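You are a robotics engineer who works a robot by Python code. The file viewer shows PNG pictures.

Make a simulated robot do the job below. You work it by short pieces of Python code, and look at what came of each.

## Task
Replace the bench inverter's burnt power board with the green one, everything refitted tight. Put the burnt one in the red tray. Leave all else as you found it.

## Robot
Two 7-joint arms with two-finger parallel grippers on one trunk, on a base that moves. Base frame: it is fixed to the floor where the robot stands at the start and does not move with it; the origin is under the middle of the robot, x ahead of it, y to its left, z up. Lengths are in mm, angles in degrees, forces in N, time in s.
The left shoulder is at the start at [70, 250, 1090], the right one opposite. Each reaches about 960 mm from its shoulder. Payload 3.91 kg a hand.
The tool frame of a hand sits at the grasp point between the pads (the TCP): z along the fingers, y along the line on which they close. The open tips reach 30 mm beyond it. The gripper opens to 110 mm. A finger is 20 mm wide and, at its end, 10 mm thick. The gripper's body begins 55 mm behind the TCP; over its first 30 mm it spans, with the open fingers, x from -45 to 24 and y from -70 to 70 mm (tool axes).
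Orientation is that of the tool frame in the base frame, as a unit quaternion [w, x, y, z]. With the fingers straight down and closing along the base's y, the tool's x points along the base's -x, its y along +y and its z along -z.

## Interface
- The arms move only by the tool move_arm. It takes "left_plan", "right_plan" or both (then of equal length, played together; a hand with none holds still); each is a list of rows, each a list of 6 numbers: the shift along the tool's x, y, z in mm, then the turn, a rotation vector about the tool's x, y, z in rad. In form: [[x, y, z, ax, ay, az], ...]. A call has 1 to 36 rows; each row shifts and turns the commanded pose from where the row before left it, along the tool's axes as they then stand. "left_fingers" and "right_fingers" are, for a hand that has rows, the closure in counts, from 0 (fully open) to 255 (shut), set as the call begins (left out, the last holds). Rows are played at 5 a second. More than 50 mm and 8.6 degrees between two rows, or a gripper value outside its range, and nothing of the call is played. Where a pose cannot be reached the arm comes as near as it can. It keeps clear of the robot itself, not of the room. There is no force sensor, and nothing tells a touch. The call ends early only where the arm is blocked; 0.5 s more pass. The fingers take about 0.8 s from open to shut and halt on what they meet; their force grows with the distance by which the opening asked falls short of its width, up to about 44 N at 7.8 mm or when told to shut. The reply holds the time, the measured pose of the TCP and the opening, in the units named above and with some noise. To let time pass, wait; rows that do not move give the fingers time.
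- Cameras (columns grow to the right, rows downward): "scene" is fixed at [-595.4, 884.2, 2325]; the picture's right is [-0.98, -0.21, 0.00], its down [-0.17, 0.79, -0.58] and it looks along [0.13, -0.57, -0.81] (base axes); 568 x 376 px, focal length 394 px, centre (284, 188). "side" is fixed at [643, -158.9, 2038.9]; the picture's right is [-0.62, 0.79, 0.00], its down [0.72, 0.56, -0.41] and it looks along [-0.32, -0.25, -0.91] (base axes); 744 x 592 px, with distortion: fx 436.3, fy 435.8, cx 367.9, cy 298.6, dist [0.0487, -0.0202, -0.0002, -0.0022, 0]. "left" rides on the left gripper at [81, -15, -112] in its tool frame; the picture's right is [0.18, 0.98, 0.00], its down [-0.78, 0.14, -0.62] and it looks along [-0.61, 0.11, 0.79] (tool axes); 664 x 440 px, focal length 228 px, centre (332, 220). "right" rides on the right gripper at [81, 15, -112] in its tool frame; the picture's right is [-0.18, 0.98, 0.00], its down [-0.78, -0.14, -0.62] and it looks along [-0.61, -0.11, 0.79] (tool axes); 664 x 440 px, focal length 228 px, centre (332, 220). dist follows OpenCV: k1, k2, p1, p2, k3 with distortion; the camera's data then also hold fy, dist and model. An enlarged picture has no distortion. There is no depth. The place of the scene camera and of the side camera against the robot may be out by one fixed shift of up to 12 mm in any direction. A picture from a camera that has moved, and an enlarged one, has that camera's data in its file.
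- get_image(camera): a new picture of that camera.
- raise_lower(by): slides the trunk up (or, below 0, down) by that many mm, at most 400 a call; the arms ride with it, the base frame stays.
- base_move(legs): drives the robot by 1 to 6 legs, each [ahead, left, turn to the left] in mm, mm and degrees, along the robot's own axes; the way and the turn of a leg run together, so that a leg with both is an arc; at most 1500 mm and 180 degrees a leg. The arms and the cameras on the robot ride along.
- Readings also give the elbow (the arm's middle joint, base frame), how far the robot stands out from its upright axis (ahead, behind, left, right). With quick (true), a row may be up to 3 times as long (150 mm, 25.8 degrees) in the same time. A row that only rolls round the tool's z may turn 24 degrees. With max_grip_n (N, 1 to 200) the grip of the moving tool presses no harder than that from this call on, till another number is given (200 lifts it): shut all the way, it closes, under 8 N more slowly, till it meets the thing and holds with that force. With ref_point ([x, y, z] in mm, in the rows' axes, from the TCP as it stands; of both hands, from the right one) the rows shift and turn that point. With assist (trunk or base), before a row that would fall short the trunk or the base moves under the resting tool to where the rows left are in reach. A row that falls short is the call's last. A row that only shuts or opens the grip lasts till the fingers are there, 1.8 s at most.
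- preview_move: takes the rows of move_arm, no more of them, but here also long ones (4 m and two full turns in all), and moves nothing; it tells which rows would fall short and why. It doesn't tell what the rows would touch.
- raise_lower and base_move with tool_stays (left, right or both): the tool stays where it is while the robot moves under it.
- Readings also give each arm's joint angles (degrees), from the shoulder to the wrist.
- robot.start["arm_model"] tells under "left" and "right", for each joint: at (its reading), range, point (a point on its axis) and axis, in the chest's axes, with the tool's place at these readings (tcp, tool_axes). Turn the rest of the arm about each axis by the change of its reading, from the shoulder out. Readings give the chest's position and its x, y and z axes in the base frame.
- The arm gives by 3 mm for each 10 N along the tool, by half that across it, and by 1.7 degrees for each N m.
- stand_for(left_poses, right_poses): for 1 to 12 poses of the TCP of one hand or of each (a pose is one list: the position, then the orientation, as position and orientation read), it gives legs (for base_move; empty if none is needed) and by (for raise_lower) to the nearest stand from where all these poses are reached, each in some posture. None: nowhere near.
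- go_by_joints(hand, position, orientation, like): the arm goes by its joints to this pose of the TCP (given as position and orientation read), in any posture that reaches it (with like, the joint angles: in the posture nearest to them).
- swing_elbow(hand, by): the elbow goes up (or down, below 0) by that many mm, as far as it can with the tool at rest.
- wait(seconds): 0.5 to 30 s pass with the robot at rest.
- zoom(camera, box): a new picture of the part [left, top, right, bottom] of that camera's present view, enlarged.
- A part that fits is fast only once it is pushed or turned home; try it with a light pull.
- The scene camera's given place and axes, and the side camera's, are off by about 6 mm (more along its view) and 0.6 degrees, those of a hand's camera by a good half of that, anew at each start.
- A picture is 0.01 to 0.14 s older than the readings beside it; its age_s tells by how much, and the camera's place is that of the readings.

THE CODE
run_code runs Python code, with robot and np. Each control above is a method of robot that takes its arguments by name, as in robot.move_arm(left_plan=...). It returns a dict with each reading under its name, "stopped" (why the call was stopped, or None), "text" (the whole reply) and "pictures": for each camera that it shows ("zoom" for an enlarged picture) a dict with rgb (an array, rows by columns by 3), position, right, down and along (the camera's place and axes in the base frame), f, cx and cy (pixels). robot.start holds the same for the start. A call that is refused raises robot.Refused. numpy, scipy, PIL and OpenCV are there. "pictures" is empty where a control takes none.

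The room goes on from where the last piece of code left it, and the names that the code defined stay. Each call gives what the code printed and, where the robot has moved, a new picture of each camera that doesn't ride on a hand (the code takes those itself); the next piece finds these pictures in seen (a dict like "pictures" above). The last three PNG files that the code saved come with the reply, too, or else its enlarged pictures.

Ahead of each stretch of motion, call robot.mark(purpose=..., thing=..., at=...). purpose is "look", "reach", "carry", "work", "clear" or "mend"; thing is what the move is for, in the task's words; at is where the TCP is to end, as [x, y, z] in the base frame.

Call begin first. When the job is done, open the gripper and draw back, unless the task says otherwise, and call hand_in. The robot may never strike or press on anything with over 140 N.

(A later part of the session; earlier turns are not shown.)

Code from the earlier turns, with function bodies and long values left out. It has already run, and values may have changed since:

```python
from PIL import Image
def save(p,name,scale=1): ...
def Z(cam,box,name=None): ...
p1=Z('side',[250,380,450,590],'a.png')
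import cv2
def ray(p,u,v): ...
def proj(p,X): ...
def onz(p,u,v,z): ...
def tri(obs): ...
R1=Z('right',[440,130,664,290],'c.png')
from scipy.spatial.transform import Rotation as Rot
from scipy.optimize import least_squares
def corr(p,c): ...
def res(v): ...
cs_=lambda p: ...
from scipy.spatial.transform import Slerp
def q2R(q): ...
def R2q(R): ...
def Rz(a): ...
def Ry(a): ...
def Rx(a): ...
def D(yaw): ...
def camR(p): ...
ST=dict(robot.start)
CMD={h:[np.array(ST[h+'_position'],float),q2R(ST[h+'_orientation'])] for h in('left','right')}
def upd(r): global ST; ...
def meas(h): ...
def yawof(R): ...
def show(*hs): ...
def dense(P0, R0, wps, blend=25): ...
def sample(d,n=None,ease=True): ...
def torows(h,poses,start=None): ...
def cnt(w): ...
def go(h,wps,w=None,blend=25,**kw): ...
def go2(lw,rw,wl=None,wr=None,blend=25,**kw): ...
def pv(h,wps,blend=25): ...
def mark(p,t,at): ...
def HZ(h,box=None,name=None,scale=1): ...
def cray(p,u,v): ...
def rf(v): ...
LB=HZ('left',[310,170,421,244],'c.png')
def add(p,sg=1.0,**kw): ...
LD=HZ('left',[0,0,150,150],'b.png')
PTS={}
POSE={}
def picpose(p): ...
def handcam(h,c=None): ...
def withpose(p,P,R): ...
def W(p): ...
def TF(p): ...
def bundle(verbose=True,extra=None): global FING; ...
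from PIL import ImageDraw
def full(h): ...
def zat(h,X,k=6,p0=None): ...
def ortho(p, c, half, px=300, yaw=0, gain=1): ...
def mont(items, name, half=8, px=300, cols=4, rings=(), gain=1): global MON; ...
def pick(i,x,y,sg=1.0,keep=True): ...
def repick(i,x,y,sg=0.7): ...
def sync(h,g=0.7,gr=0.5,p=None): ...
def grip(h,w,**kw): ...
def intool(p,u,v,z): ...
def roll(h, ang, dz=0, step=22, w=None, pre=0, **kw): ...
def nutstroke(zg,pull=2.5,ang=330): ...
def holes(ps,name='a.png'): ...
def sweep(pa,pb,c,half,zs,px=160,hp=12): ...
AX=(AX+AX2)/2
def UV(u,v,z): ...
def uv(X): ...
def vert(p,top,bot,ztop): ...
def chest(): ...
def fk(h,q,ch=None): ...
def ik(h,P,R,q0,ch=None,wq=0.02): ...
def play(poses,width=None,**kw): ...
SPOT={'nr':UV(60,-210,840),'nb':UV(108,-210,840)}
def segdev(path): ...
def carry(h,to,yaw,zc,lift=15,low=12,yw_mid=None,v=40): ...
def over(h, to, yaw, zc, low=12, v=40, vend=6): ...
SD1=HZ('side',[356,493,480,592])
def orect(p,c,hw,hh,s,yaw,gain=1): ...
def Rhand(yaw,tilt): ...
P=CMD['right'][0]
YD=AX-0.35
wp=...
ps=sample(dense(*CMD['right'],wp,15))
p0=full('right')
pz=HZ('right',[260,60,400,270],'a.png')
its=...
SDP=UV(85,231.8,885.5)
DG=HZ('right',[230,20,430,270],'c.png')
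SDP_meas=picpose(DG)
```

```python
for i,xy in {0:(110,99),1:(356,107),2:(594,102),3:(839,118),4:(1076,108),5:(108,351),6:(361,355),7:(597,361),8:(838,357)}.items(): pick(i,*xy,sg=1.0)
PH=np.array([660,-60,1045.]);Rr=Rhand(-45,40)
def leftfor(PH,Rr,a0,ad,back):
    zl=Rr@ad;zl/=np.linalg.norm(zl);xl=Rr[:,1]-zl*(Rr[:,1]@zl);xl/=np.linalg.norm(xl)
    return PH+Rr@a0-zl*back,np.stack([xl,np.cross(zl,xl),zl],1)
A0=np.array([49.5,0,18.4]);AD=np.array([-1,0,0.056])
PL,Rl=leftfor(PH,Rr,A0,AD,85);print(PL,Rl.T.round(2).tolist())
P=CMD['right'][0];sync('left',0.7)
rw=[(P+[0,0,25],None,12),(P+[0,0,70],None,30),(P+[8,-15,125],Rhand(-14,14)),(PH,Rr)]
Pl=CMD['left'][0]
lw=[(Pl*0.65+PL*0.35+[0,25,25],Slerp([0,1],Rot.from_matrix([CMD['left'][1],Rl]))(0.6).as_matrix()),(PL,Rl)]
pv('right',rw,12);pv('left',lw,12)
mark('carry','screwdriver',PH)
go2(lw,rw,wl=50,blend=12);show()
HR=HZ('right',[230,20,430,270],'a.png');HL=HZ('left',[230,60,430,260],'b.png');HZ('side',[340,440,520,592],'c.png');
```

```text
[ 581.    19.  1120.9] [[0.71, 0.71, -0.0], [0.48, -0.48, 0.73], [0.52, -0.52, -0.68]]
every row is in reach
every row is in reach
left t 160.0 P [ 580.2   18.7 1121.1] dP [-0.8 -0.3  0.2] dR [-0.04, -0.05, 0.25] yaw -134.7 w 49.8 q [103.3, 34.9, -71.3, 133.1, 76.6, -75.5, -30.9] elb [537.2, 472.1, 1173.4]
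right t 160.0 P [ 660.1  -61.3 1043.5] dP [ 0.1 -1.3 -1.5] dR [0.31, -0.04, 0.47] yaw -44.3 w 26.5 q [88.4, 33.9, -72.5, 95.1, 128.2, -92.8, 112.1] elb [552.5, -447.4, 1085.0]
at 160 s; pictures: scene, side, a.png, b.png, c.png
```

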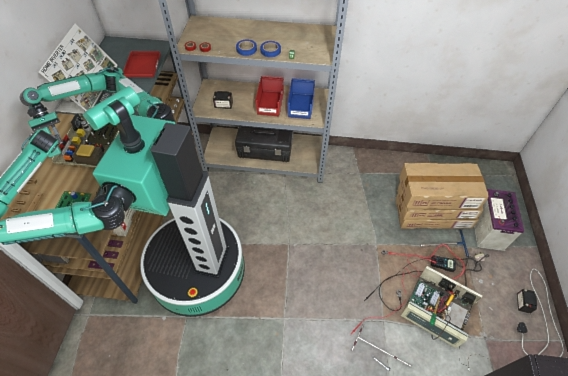

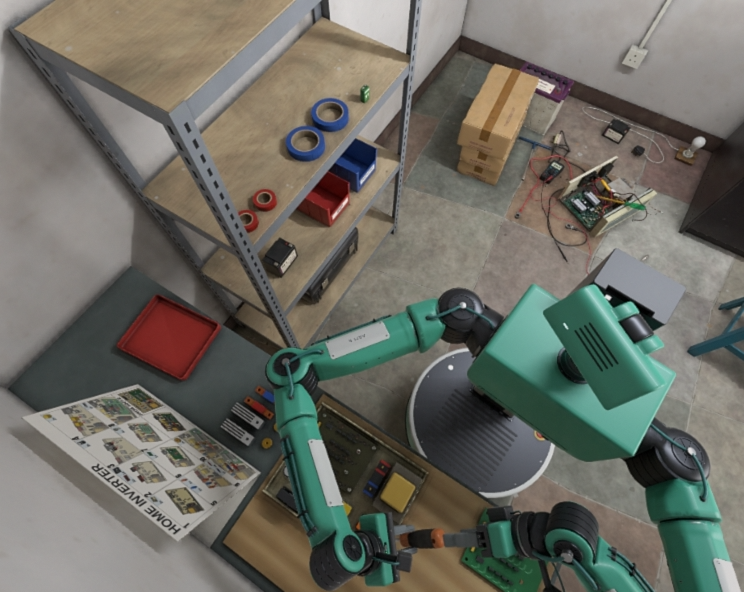

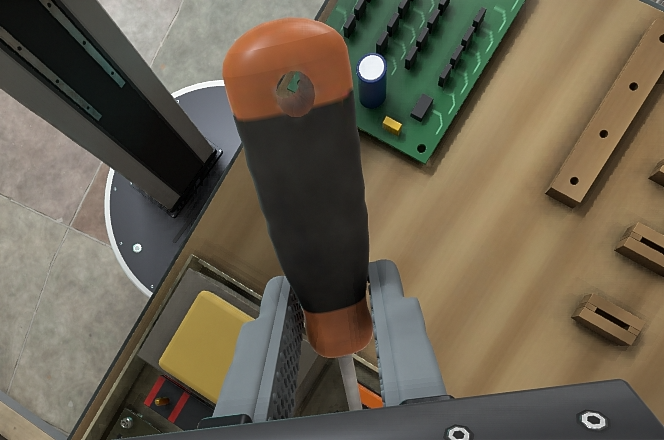

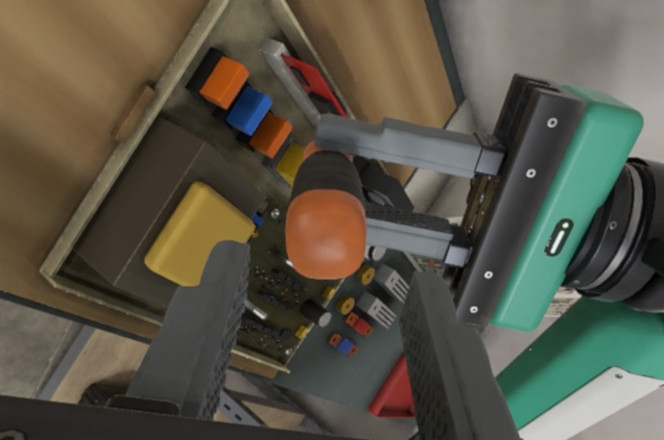

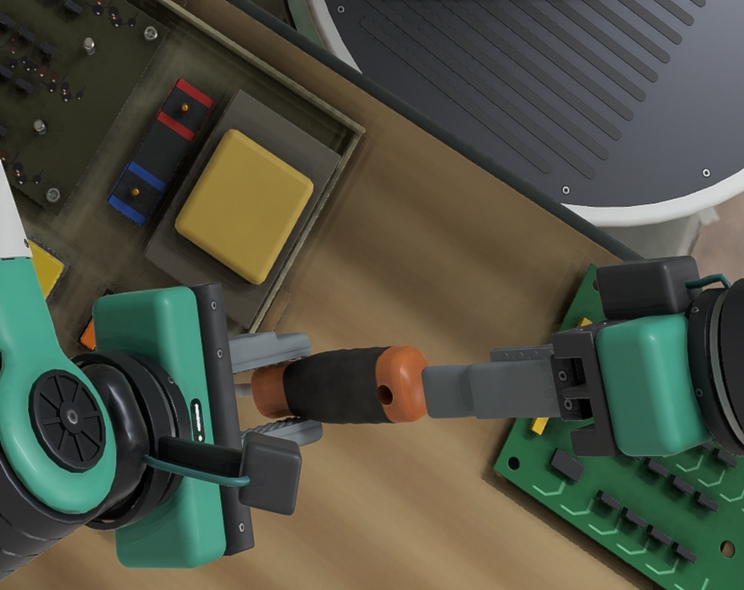

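```python
def overlay(p,curves,scale=1.5,gain=1.2):
    im=Image.fromarray(np.clip(p['rgb']*gain,0,255).astype(np.uint8)).resize((int(p['rgb'].shape[1]*scale),int(p['rgb'].shape[0]*scale)),Image.LANCZOS);dr=ImageDraw.Draw(im)
    for cv,col in curves:
        q=proj(W(p),np.array(cv))*scale
        if len(q)>1: dr.line([tuple(x) for x in q],fill=col)
        else: dr.ellipse([q[0][0]-2,q[0][1]-2,q[0][0]+2,q[0][1]+2],fill=col)
    return im
Pl_,Rl_=picpose(HL)
def sq(z,a,b,n=2.8):
    t=np.linspace(0,2*np.pi,60);c,s=np.cos(t),np.sin(t);r=(abs(c/a)**n+abs(s/b)**n)**(-1/n)
    return Pl_+np.stack([r*c,r*s,0*t+z],1)@Rl_.T
cv=[([Pl_+Rl_[:,2]*53,Pl_+Rl_[:,2]*258],(0,255,255)),(sq(53+15,16.7,16),(0,255,0)),(sq(53+55,16.7,16),(0,255,0)),(sq(53+95,13.7,13.3),(0,255,0))]
HL2=HZ('left',[280,100,391,200])
overlay(HL2,cv).save('a.png');overlay(HR,cv).save('b.png')
```

```text
at 160 s; pictures: a.png, b.png
```

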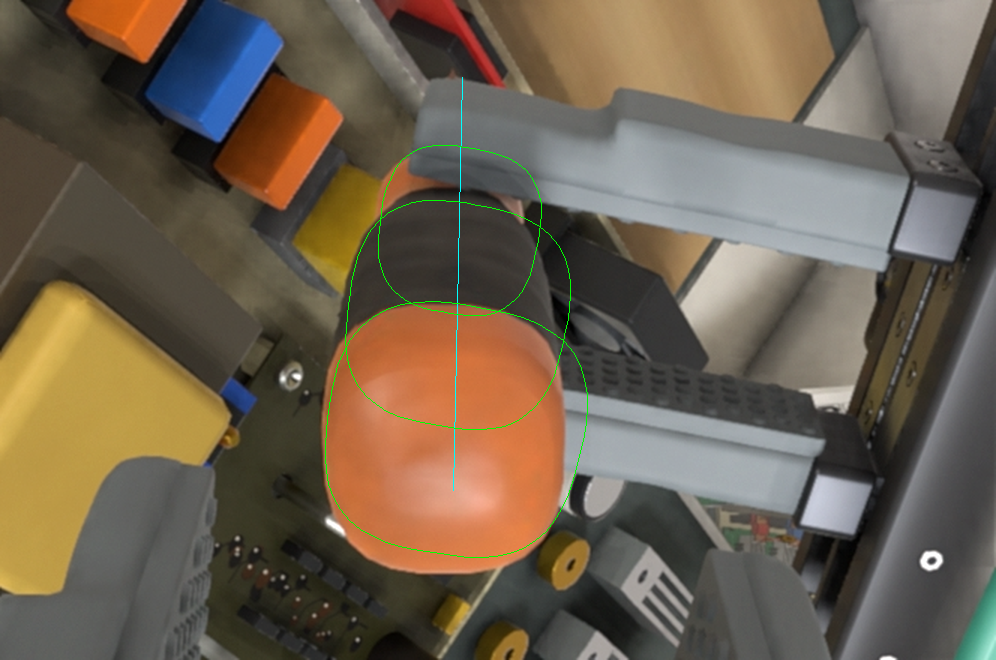

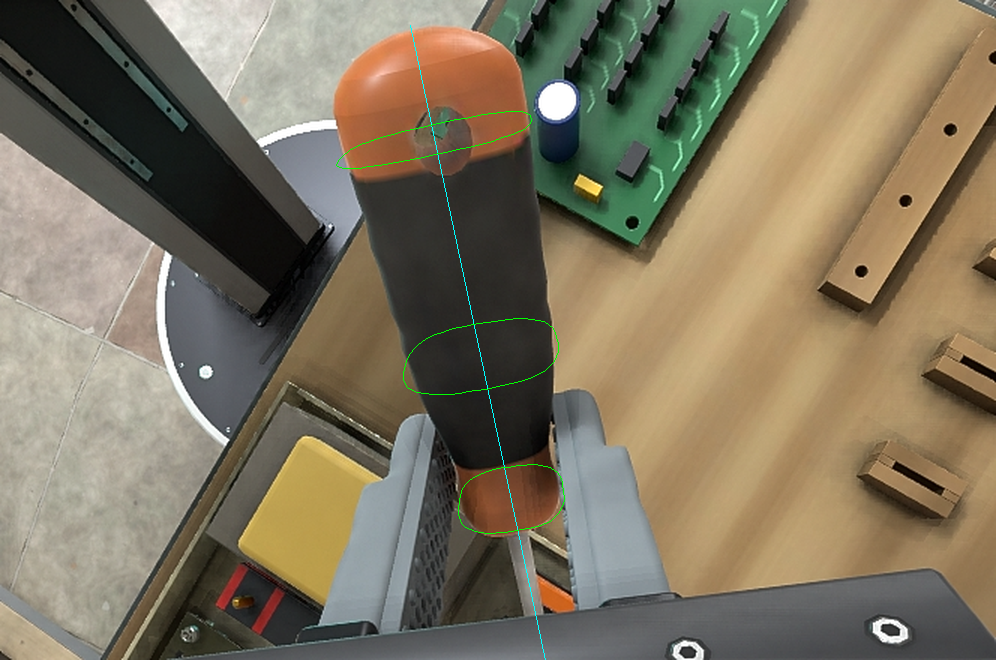

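```python
P,R=CMD['left'];tg=P+R@[-0.4,-1.2,85]
mark('reach','screwdriver',tg)
go('left',[(P+R@[-0.4,-1.2,45],None,25),(tg,None,14)],blend=5);show()
HL3=HZ('left',[260,110,410,260],'a.png');HR3=HZ('right',[230,20,430,270])
Pl_,Rl_=picpose(HL3)
cv=[([Pl_-Rl_[:,2]*32,Pl_+Rl_[:,2]*173],(0,255,255)),(sq(-17,16.7,15),(0,255,0)),(sq(23,16.7,15),(0,255,0))]
overlay(HL3,cv).save('a.png');overlay(HR3,cv).save('b.png')
```

```text
left t 161.8 P [ 624.9  -25.7 1061.2] dP [ 0.9 -1.2 -0.6] dR [-0.02, 0.15, -0.25] yaw -135.2 w 49.8 q [97.1, 29.1, -78.6, 127.4, 65.0, -71.1, -31.4] elb [565.2, 436.0, 1136.1]
right t 161.8 P [ 660.1  -61.5 1043.5] dP [ 0.1 -1.5 -1.5] dR [0.31, -0.04, 0.47] yaw -44.3 w 26.5 q [88.3, 33.9, -72.5, 95.2, 128.2, -92.7, 112.1] elb [552.5, -447.4, 1085.0]
at 162 s; pictures: scene, side, a.png, b.png
```

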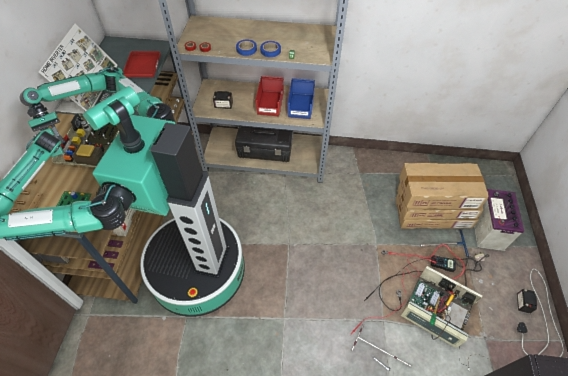

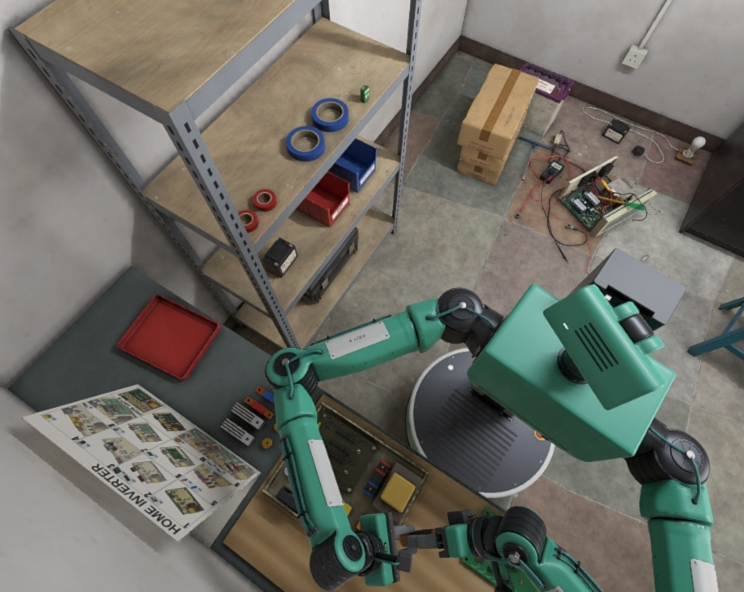

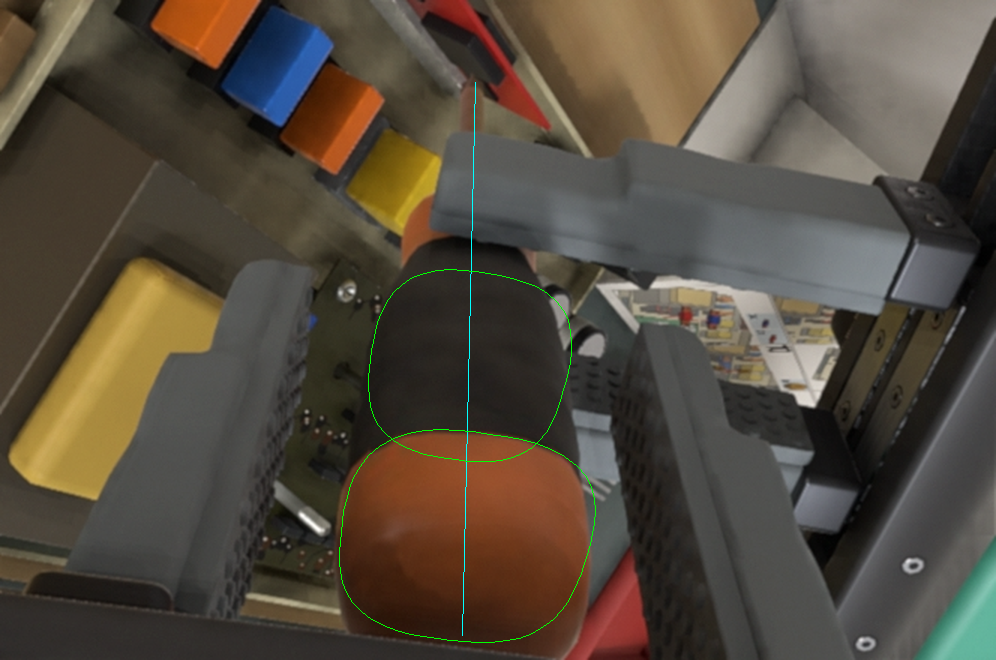

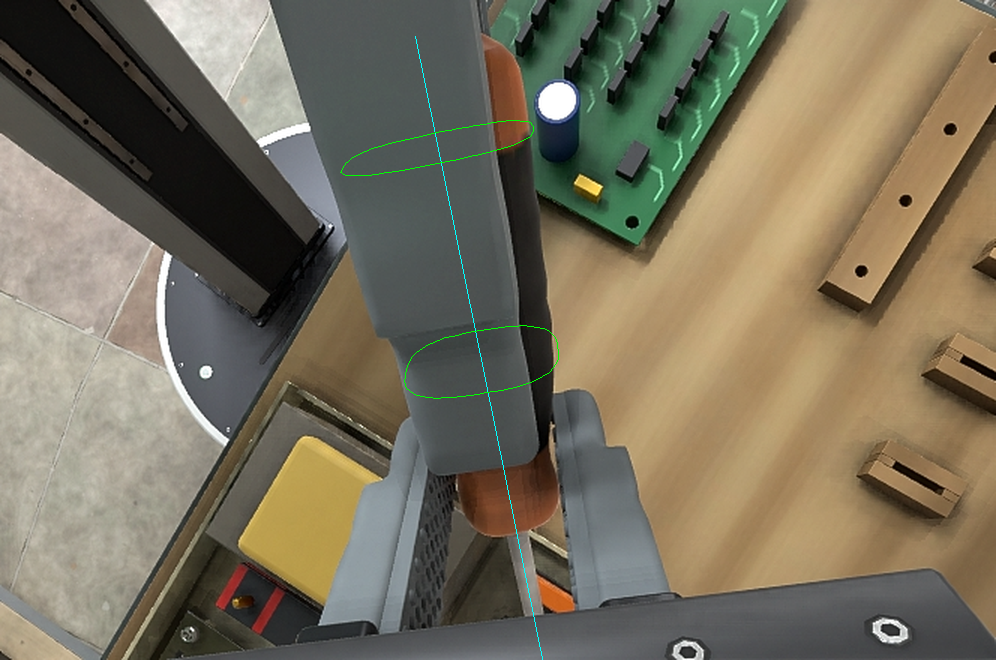

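```python
mark('reach','screwdriver',CMD['left'][0])
grip('left',0);show('left')
HAND={'left':[x.copy() for x in CMD['left']],'right':[x.copy() for x in CMD['right']]}
HANDm={h:picpose(full(h)) for h in CMD}
BC=np.array([142.4,10.1,0]);TURN=-15
def pre(P,R): return BC+Rz(-TURN)@(np.array(P)-BC),Rz(-TURN)@R
PARK=(UV(28,-258,982),Rhand(AX+90,-45));print(PARK[1].T.round(2).tolist())
PRp=pre(*PARK);PLp=pre(PTS['A']+[0,0,173+75],D(-215))
a=ik('right',*PRp,[80,55,-70,90,60,-90,-30]);b=ik('left',*PLp,[95,0,-80,60,90,-100,-100]);print(PRp[0],a,PLp[0],b)
```

```text
left t 162.4 P [ 625.1  -25.6 1061.3] dP [ 1.1 -1.1 -0.5] dR [0.07, 0.19, -0.23] yaw -135.2 w 28.8 q [97.1, 29.1, -78.6, 127.3, 65.1, -71.2, -31.4] elb [565.2, 436.0, 1136.1]
[[0.08, -0.7, -0.71], [-0.99, -0.11, 0.0], [-0.08, 0.7, -0.71]]
[ 748.9 -356.9  982. ] (array([  66.5,   52.2,  -45.9,   74.9,  116.5, -108.8,  -81.1]), np.float64(0.007245339324086227)) [ 648.6 -252.9 1118.1] (array([ 106.4,  -23. ,  -73.2,   51.9,   95.8, -107.3, -122.1]), np.float64(0.006194637405928828))
at 162 s; pictures: scene, side
```

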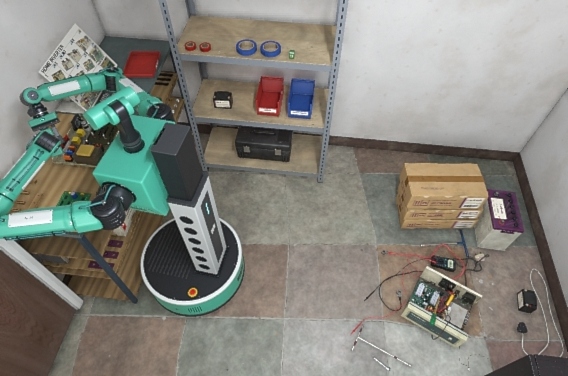

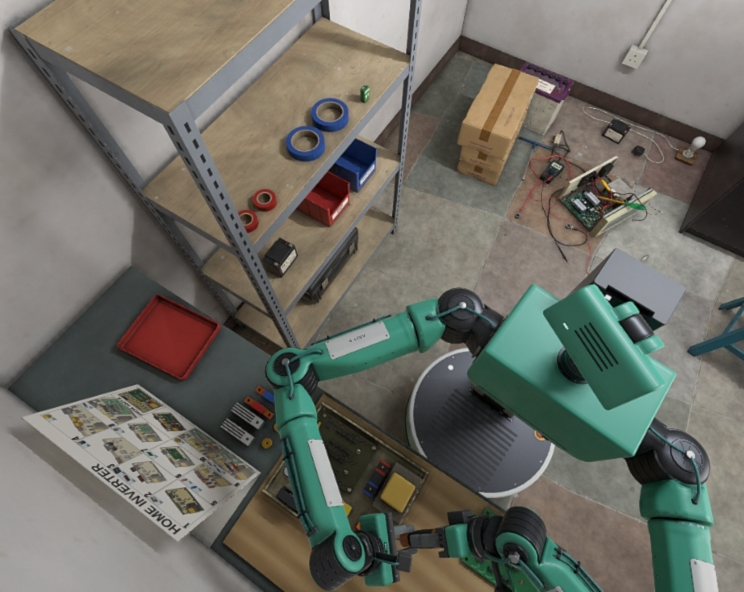

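```python
TURN=-20;BN=np.array([142.0,-10,0])
def pre(P,R): return BC+Rz(-TURN)@(np.array(P)-BN),Rz(-TURN)@R
c,C=chest();chN=(BN+Rz(TURN)@(c-BC),Rz(TURN)@C)
for k in('A','B','C','D','k1','k4'):
    q,e=ik('left',PTS[k]+[0,0,173],D(-200),[95,0,-80,60,90,-100,-100],chN);print(k,q,round(e,1),fk('left',q,chN)[2][3])
for k,(P,R) in dict(park=PARK,gcap=(PTS['gcap']+[0,0,10],D(6)),tray=(np.array([643,-792,890.]),D(186)),cap=(PTS['cap']+[0,0,10],D(6)),sd=(SDP,D(6)),strap=(SPOT['blue']+[0,0,31],D(96))).items():
    q,e=ik('right',P,R,[85,30,-80,90,90,-95,0],chN);print(k,q,round(e,1),fk('right',q,chN)[2][3])
PRp=pre(*PARK);PLp=pre(PTS['A']+[0,0,173+75],D(-215));print(PRp[0],PLp[0])
P,R=CMD['right']
sl=Slerp([0,1],Rot.from_matrix([R,PRp[1]]))
r1=P-R[:,2]*70
rw=[(r1,None,25),(r1*0.6+PRp[0]*0.4+[0,0,30],sl(0.4).as_matrix()),PRp]
print(r1,np.degrees(Rot.from_matrix(R.T@PRp[1]).magnitude()),sl(.5).as_matrix().T.round(2).tolist())
pv('right',rw,12)
pv('left',[(PLp[0]*0.3+CMD['left'][0]*0.7,D(-150)@Rx(25)),PLp])
print(CMD['left'][1].T.round(2).tolist(),(D(-135)@Rx(47)).T.round(2).tolist())
```

```text
A [  98.2  -11.1  -77.6   69.9   93.9 -103.   -97.7] 0.0 [ 620.3  -18.7 1148.9]
B [  96.9    9.4  -75.4  101.9  100.1 -103.9  -85.4] 0.0 [ 678.3  111.  1141.3]
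C [  98.5   -8.7  -78.9   56.2   91.5 -102.8 -114.1] 0.0 [ 629.1   -4.6 1150.5]
D [  96.    14.3  -76.2   90.4   96.1 -105.2 -102.5] 0.0 [ 685.7  144.9 1134.4]
k1 [  93.8   64.1  -72.7  115.9  100.8 -107.8 -126.3] 0.0 [ 591.8  467.4 1107.1]
k4 [  96.5   81.3  -74.7  118.2  101.5 -108.6 -141. ] 0.0 [ 500.   544.6 1102.8]
park [  71.9   45.3  -53.7   73.1  117.5 -106.2  -81. ] 0.0 [ 292.8 -620.1 1010.3]
gcap [ 83.5 -17.7 -85.3  92.2  83.9 -96.8  83.3] 0.0 [ 519.2 -262.8 1048.2]
tray [ 103.2   53.7 -115.6   73.    90.   -73.5 -172. ] 123.0 [ 246.4 -644.4 1138.8]
cap [ 84.   38.7 -80.8 104.6  86.8 -96.3  39.4] 0.0 [ 344.  -598.4 1058.8]
sd [ 82.8  -4.5 -84.6  88.9  82.6 -95.7  66.6] 0.0 [ 508.8 -354.  1041.1]
strap [ 82.5  51.6 -83.5  92.8  85.4 -90.8 -75.1] 0.0 [ 264.3 -639.8 1057.6]
[ 772.1 -283.6  982. ] [ 663.1 -188.7 1118.1]
[ 691.8  -91.8 1098.6] 166.1119944706533 [[-0.83, -0.56, -0.04], [-0.47, 0.65, 0.59], [-0.31, 0.51, -0.8]]
every row is in reach
left hand would fall short: row 9, 10, 11, 16, 17, 18 (row 9: the arm would meet the other arm; short by 5.0 mm and 7.0 degrees; the last pose is in reach with the trunk moved by -100.0 mm; with assist the robot looks for a place from which the rows are in reach)
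[[0.71, 0.71, -0.0], [0.48, -0.48, 0.73], [0.52, -0.52, -0.68]] [[0.71, 0.71, 0.0], [0.48, -0.48, -0.73], [-0.52, 0.52, -0.68]]
at 162 s; pictures: scene, side
```

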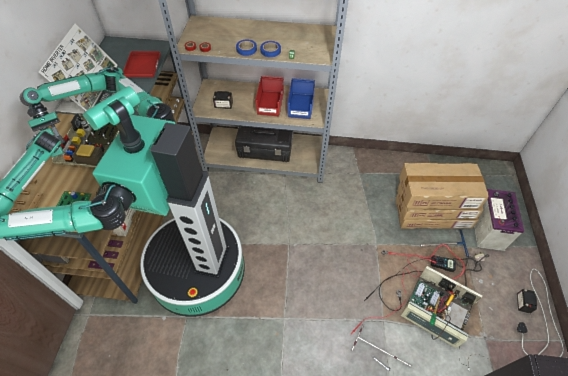

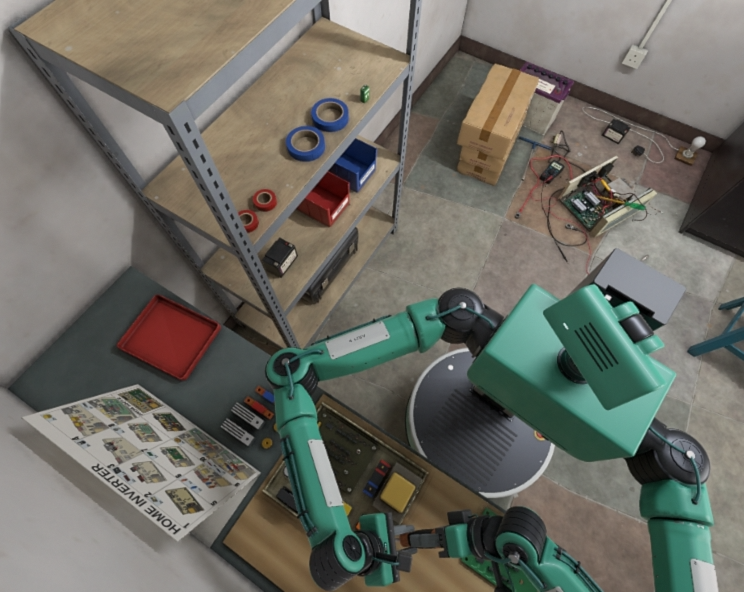

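```python
P,R=CMD['right']
mark('clear','screwdriver',P-R[:,2]*75)
grip('right',46)
go('right',[(P-R[:,2]*35,None,18),(P-R[:,2]*75+[0,-10,0],None,30)],blend=5)
T0=HZ('left',[280,100,391,174],'a.png')
before={h:picpose(full(h)) for h in CMD};bb=np.array(ST['robot x, y, heading'])
mark('carry','screwdriver',BN+Rz(TURN)@(CMD['left'][0]-BC))
r=upd(robot.base_move(legs=[[3,-20,TURN]]));print(r['text'])
for h in CMD: CMD[h]=list(picpose(full(h)))
T1_=HZ('right',None,'b.png',1.5)
```

```text
time_s: 166.2
left_position: [581.4, -209.2, 1061.5]
left_orientation: [0.386, 0.897, 0.196, 0.084]
left_gripper_width: 28.8
left_joint angles: [96.6, 29.2, -78.9, 127.6, 64.4, -71.0, -31.2]
left_elbow: [686.7, 243.0, 1140.2]
right_position: [619.7, -307.5, 1101.7]
right_orientation: [-0.289, 0.505, 0.792, 0.185]
right_gripper_width: 46.8
right_joint angles: [92.4, 34.7, -70.3, 86.8, 131.3, -101.2, 109.1]
right_elbow: [365.1, -585.2, 1116.3]
trunk travel left (down, up): [-530.0, 410.0]
robot x, y, heading: [140.9, -9.9, -20.3]
stands out: [705.0, 290.0, 500.0, 545.0]
chest position: [143.6, -12.0, 1094.6]
chest axes: [[0.9386, -0.3449, -0.0038], [0.3449, 0.9386, -0.0005], [0.0038, -0.0009, 1.0]]
at 166 s; pictures: scene, side, a.png, b.png
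```

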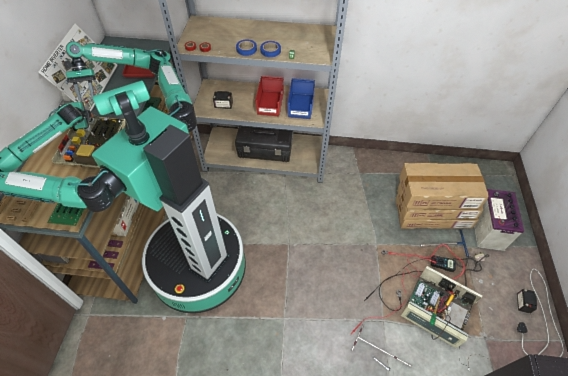

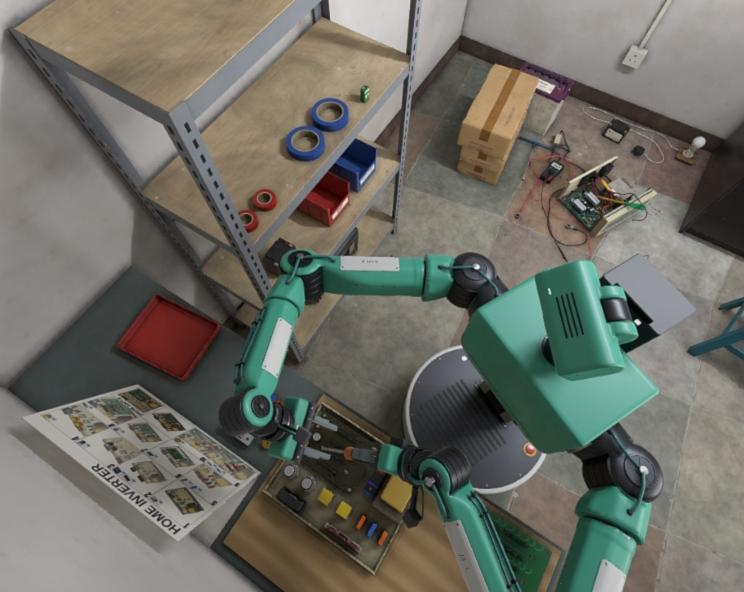

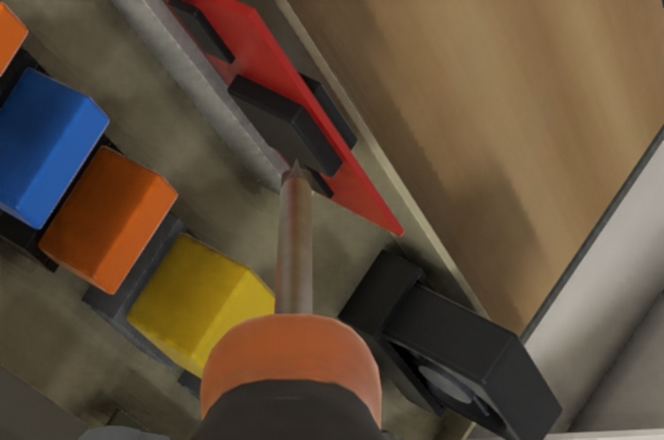

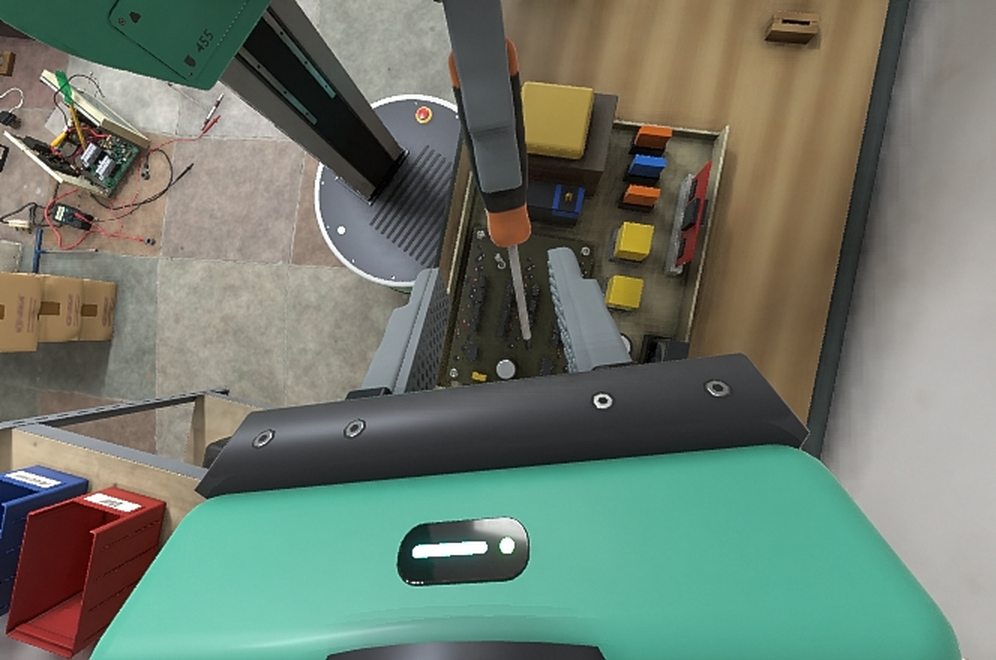

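```python
PARK=(UV(14,-285,945),Rhand(AX-90,76));print(PARK[0],PARK[1].T.round(2).tolist())
print(ik('right',*PARK,ST['right_joint angles']))
P,R=CMD['right']
rw=[(P*0.45+PARK[0]*0.55+[0,-15,30],Rhand(-76,58)),PARK]
Pl,Rl=CMD['left'];print(yawof(Rl))
tgl=PTS['A']+[0,0,173+22]
YL=-255
sl=Slerp([0,1],Rot.from_matrix([Rl,D(YL)]))
lw=[(Pl*0.8+tgl*0.2+[0,0,45],sl(0.35).as_matrix()),(tgl+[0,10,45],sl(0.9).as_matrix()),(tgl,D(YL),20)]
print(ik('left',tgl,D(YL),[98,-11,-77,70,94,-103,-150]))
dl=dense(*CMD['left'],lw,12);dr=dense(*CMD['right'],rw,12)
psl=sample(dl);psr=sample(dr);print(len(psl),len(psr))
psl=[tuple(CMD['left'])]*2+psl;psr=psr+[psr[-1]]*(len(psl)-len(psr))
print(np.array([np.r_[P_+R_[:,2]*173] for P_,R_ in psl])[::2])
print(robot.preview_move(left_plan=torows('left',psl),right_plan=torows('right',psr))['text'])
```

```text
[ 622.2 -529.7  945. ] [[-0.03, 0.24, 0.97], [0.99, 0.11, 0.0], [-0.1, 0.96, -0.24]]
(array([  68.2,   45.8,  -63.9,   57.9,  147.5, -107.2,   85.8]), np.float64(0.00483052460308149))
-155.39518144446933
(array([  99.3,  -11.1,  -76.4,   69.3,   94.5, -104.3, -152.8]), np.float64(0.00043807970502639845))
17 9
[[ 633.4 -323.8  943.3]
 [ 627.8 -326.6  945.3]
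 [ 608.6 -333.5  952.5]
 [ 591.7 -335.7  959.6]
 [ 576.8 -345.5  955.7]
 [ 565.5 -357.5  947.9]
 [ 558.9 -367.4  942. ]
 [ 557.2 -376.5  938.4]
 [ 560.6 -376.9  911.4]
 [ 563.3 -374.9  892.1]]
every row is in reach
at 166 s; pictures: scene, side
```

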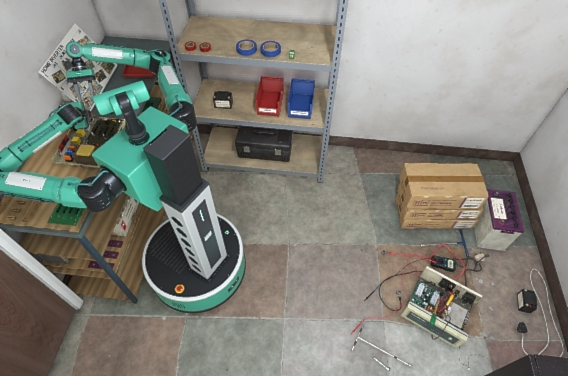

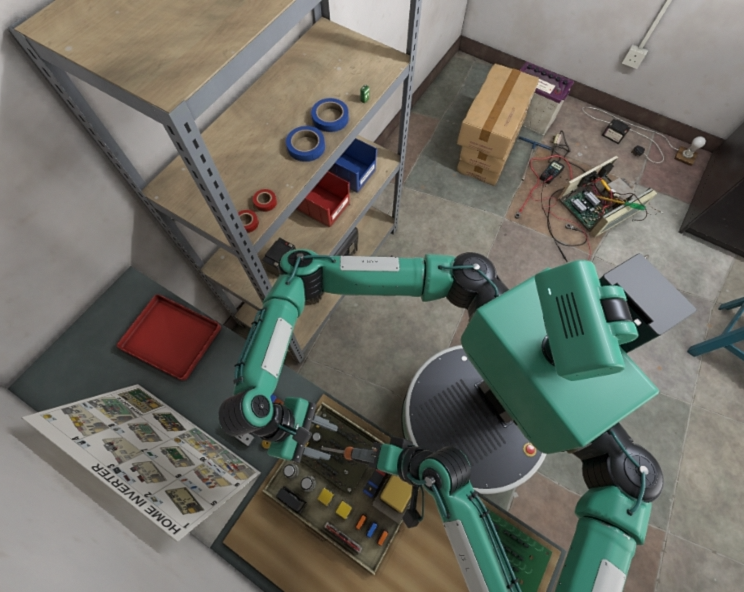

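```python
mark('carry','screwdriver',tgl)
play({'left':psl,'right':psr},{'right':60});show()
pr0=full('right');pl0=full('left');save(pr0,'c.png',1.5)
Pl_,Rl_=picpose(pl0);tipw=Pl_+Rl_[:,2]*173
ZR=zat('right',tipw+[0,0,-5],6,pr0);ZL=zat('left',tipw,6,pl0)
cv=[([tipw],(0,255,255)),([PTS['A']],(255,0,255))]
overlay(ZR,cv).save('a.png');overlay(ZL,cv).save('b.png')
```

```text
left t 171.1 P [ 563.1 -374.4 1064.6] dP [-0.2  0.5 -0.5] dR [0.02, -0.16, -0.05] yaw 105.0 w 28.8 q [104.8, -9.3, -83.2, 70.8, 102.1, -98.7, -152.9] elb [619.0, -9.2, 1199.0]
right t 171.1 P [ 622.8 -531.4  943.9] dP [ 0.6 -1.7 -1.1] dR [0.08, -0.02, 0.23] yaw -83.5 w 59.4 q [68.3, 46.3, -64.2, 59.1, 147.8, -106.5, 86.1] elb [278.0, -623.2, 995.2]
at 171 s; pictures: scene, side, c.png, a.png, b.png
```

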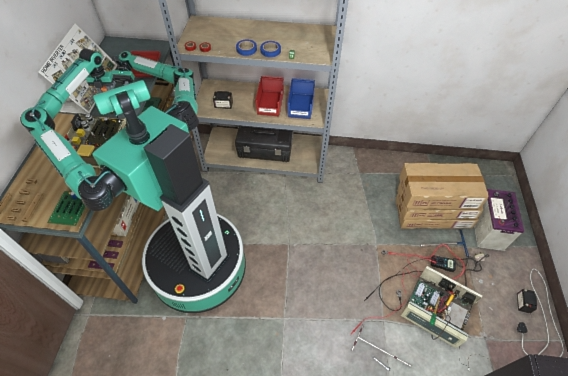

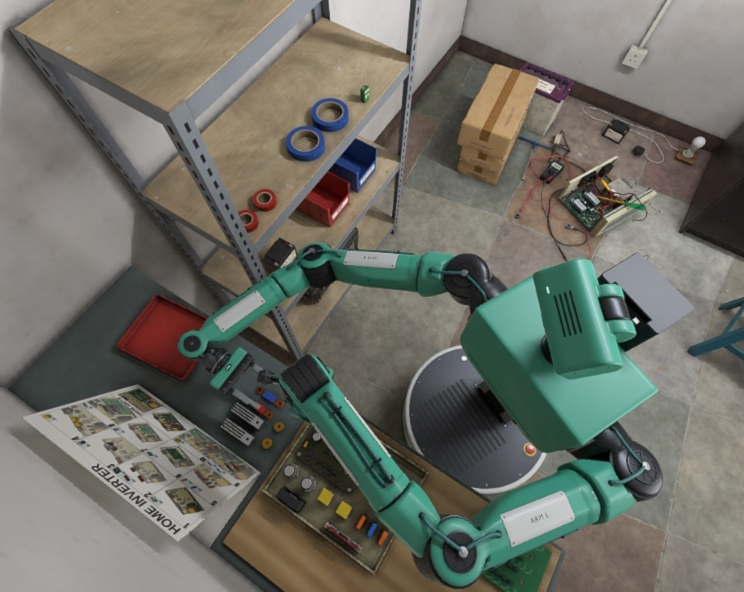

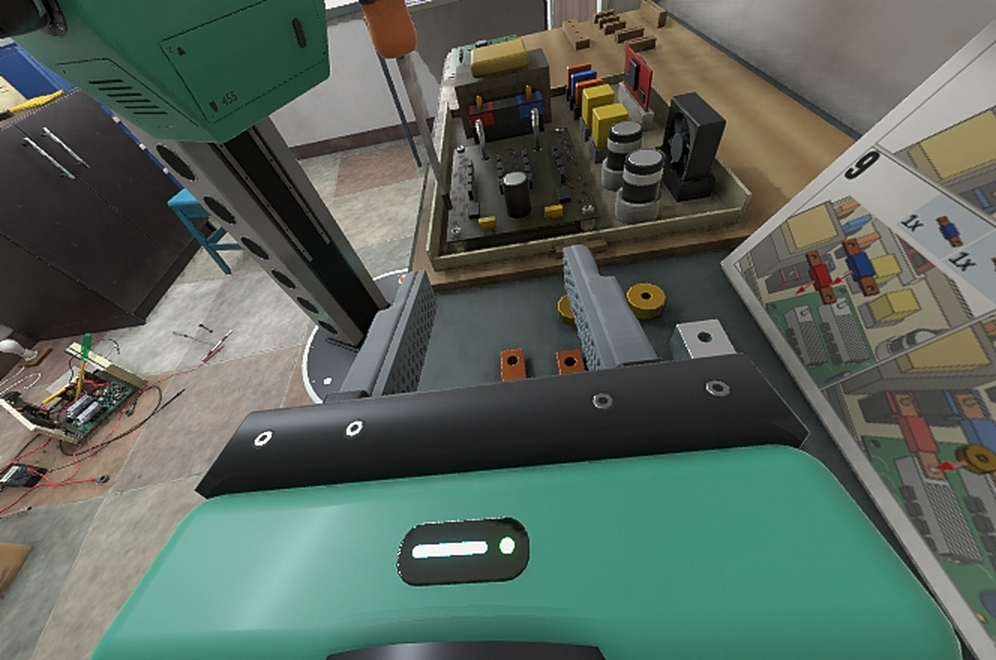

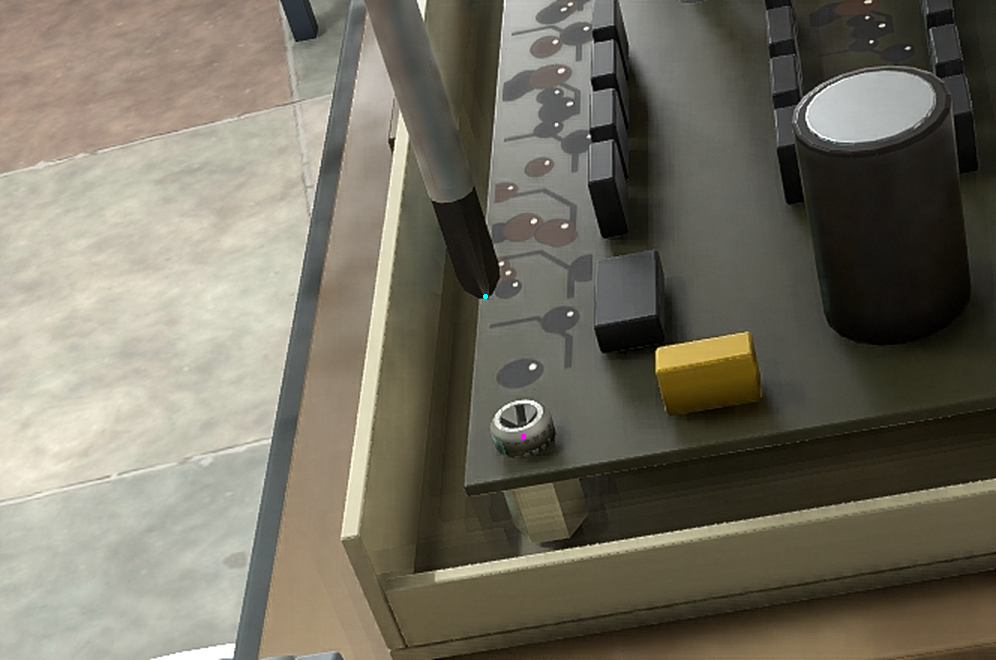

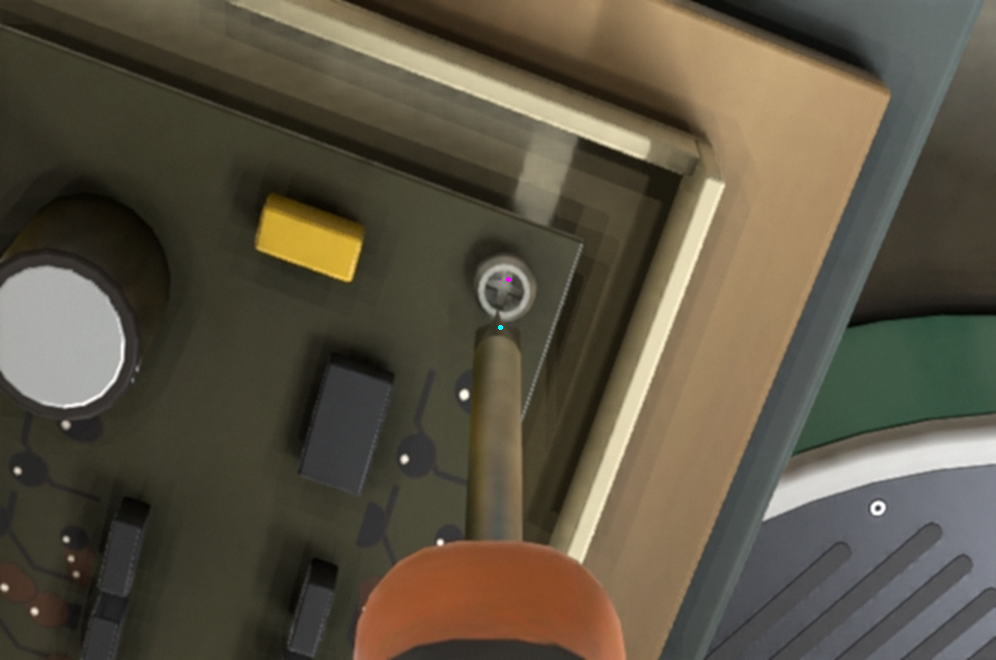

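```python
ks=('A','B','C','D','sr','sb','cap')
its=[(zat('right',PTS[k],p0=pr0),k,PTS[k],12) for k in ks+('pb',)]+[(zat('left',PTS[k],p0=pl0),k,PTS[k],12) for k in ks]
mont(its,'a.png',cols=4,px=300,gain=1.3)
```

```text
at 171 s; pictures: a.png
```

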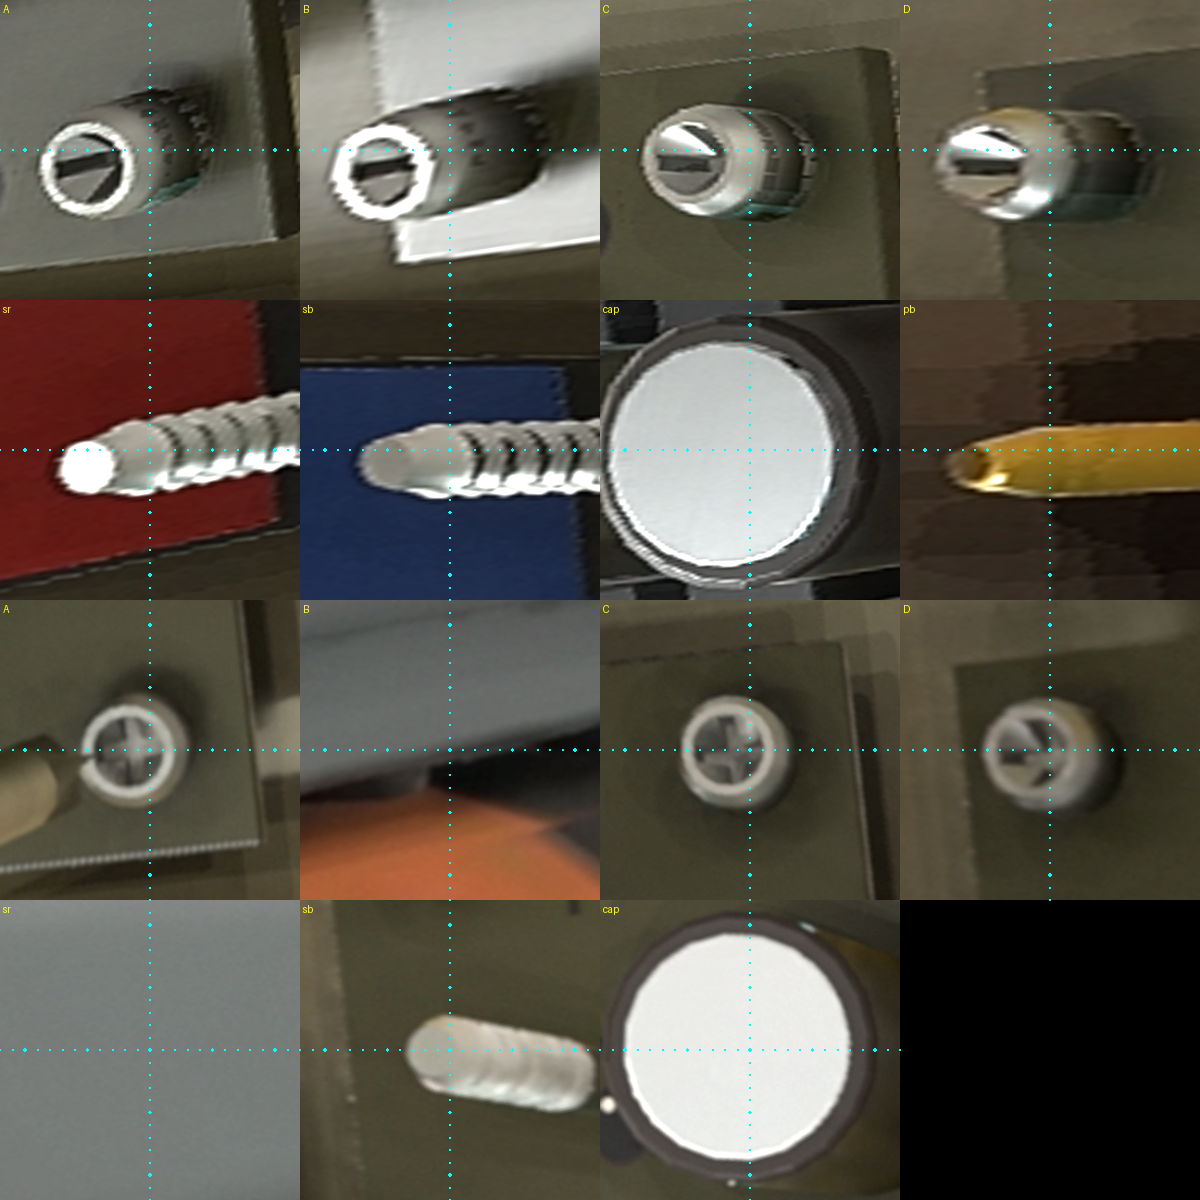

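```python
for i,xy in {0:(87,170),1:(381,172),2:(689,159),3:(986,166),4:(87,467),5:(385,461),6:(722,454),7:(970,468),8:(128,750),10:(727,748),11:(1027,752),13:(431,1053),14:(737,1046)}.items(): pick(i,*xy,sg=0.7)
bundle();O=PTS['nr'].copy()
for k in('sr','sb','A','B','C','D','cap','k1','k4','gA','gcap'): print(k,PTS[k],uv(PTS[k]))
for p in(pr0,pl0):
    a=POSE[(p['cam'],p['t'])];b=picpose(p);print(p['cam'],a[0]-b[0],np.degrees(Rot.from_matrix(a[1]@b[1].T).as_rotvec()).round(2).tolist())
def crop(p,X,r=40,k=8,gain=2.0):
    u,v=proj(W(p),X);u,v=int(round(u)),int(round(v))
    a=np.pad(p['rgb'],((r,r),(r,r),(0,0)))[v:v+2*r,u:u+2*r]
    a=255*(np.clip(a/255.*gain,0,1))**0.8
    return cv2.resize(a.astype(np.uint8),None,fx=k,fy=k,interpolation=cv2.INTER_CUBIC),(u-r,v-r)
Pl_,Rl_=POSE[('left',pl0['t'])];tipw=Pl_+Rl_[:,2]*173
a,oa=crop(ZR,tipw+[0,0,6],50,6);b,ob_=crop(ZL,tipw,50,6);print(oa,ob_)
Image.fromarray(np.hstack([a,b])).save('a.png')
```

```text
side [-6.1 -6.2 -0.4] [-0.18, -0.11, 0.45]
scene [-0.5 -0.5  2.8] [-0.3, 0.06, 0.41]
left [-1.1  3.1  2.7] [-0.01, 0.21, 0.03]
right [-3.8 -0.4  5.1] [0.18, -0.48, -0.13]
fing [9.6 0.9] rms 0.5 finger res [-1.4 -1.1 -1.6 -1.6 -2.6  0.5 -2.2  0.  -0.8 -1.  -0.3 -0.  -1.8 -7.4 -1.   0.1  0.3 -0.5 -0.4 -2.4 -1.   1.9 -0.7 -0.7  1.5 -1.8]
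bad [('left', 0.0, 'pr', [-1.1, 2.8]), ('right', 5.0, 'A', [-0.3, 3.4])]
pose dev max 1.59 0.12
sr [ 577.8 -247.4  906.1] [ -0.1   0.  906.1]
sb [ 633.6 -241.4  906.1] [ 56.   -0.  906.1]
A [ 563.4 -374.   871.9] [ -27.9 -124.3  871.9]
B [ 547.  -222.5  871.7] [-28.1  28.1 871.7]
C [ 674.8 -361.8  871.8] [  84.2 -124.1  871.8]
D [ 658.5 -210.5  871.7] [ 84.1  28.  871.7]
cap [ 617.2 -350.   898.3] [  28.1 -106.2  898.3]
k1 [708.5 135.6 862.5] [170.7 366.8 862.5]
k4 [696.9 255.3 861.3] [171.9 487.1 861.3]
gA [489.8  80.8 859.9] [-52.6 335.7 859.9]
gcap [543.6 104.4 890.8] [  3.4 353.4 890.8]
right [ 0.3 -0.6 -0.2] [-0.02, -0.04, -0.05]
left [ 0.  -0.2 -0.2] [-0.04, 0.03, -0.04]
(262, 119) (284, 168)
at 171 s; pictures: a.png
```

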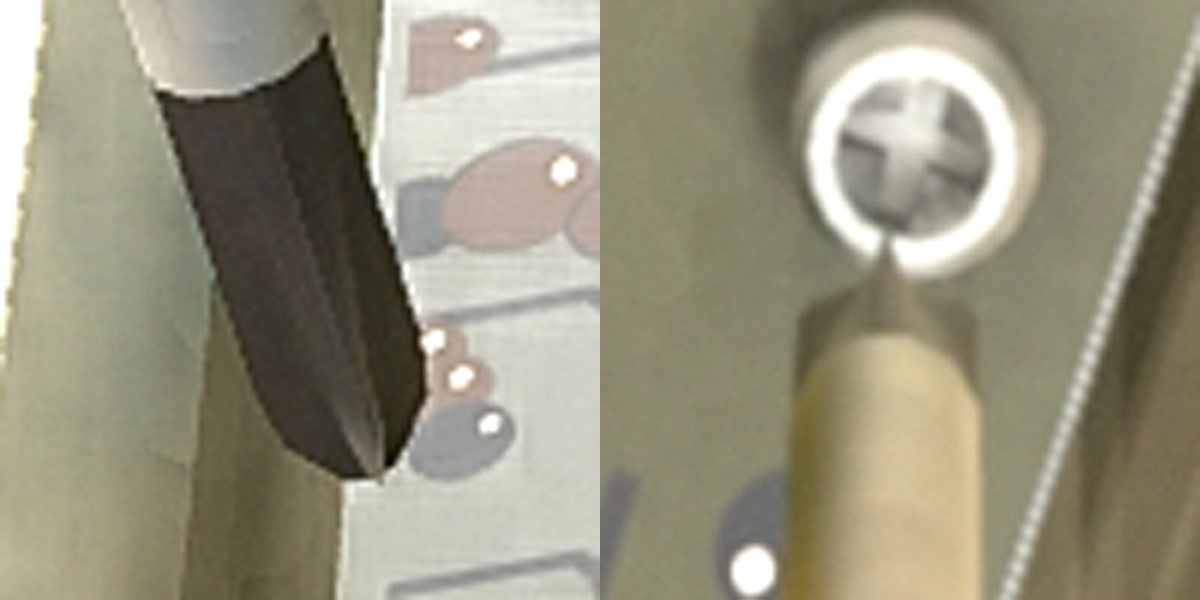

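```python
def R_(x,y): return (oa[0]+x/6,oa[1]+y/6)
def L_(x,y): return (ob_[0]+(x-600)/6,ob_[1]+y/6)
def ft(v):
    T=v[:3];r,h=v[3:5];w=lambda d:Pl_+Rl_@(T+d)
    e=[proj(W(ZR),w(np.zeros(3)))-R_(377,481)]
    s=[proj(W(ZR),w(np.array([0,k*r,-h]))) for k in(1,-1)];s.sort(key=lambda a:a[0])
    e+=[s[0]-R_(285,445),s[1]-R_(426,392)]
    e+=[proj(W(ZL),w(np.array([r,0,-h])))-L_(887,232),proj(W(ZL),w(np.array([0,-r,-h])))-L_(802,300),proj(W(ZL),w(np.array([0,r,-h])))-L_(975,320)]
    return np.concatenate(e)
s=least_squares(ft,[0,0,173,2.7,2.5]);print(s.x,s.fun)
TIP=s.x[:3].copy()
ZR2=zat('right',Pl_+Rl_[:,2]*110,4,pr0)
cv=[([Pl_+Rl_@TIP,Pl_+Rl_@[0,0,0]],(0,255,255))]
overlay(ZR2,cv).save('a.png');overlay(ZL,cv).save('b.png')
print(Pl_+Rl_@TIP-PTS['A'])
```

```text
[ -0.1  -0.5 174.2   2.7   2.4] [-0.1  0.  -0.9 -1.   1.   0.9  1.7 -0.5  0.4 -0.5 -2.1  1. ]
[ 1.1 -0.6 19.6]
at 171 s; pictures: a.png, b.png
```

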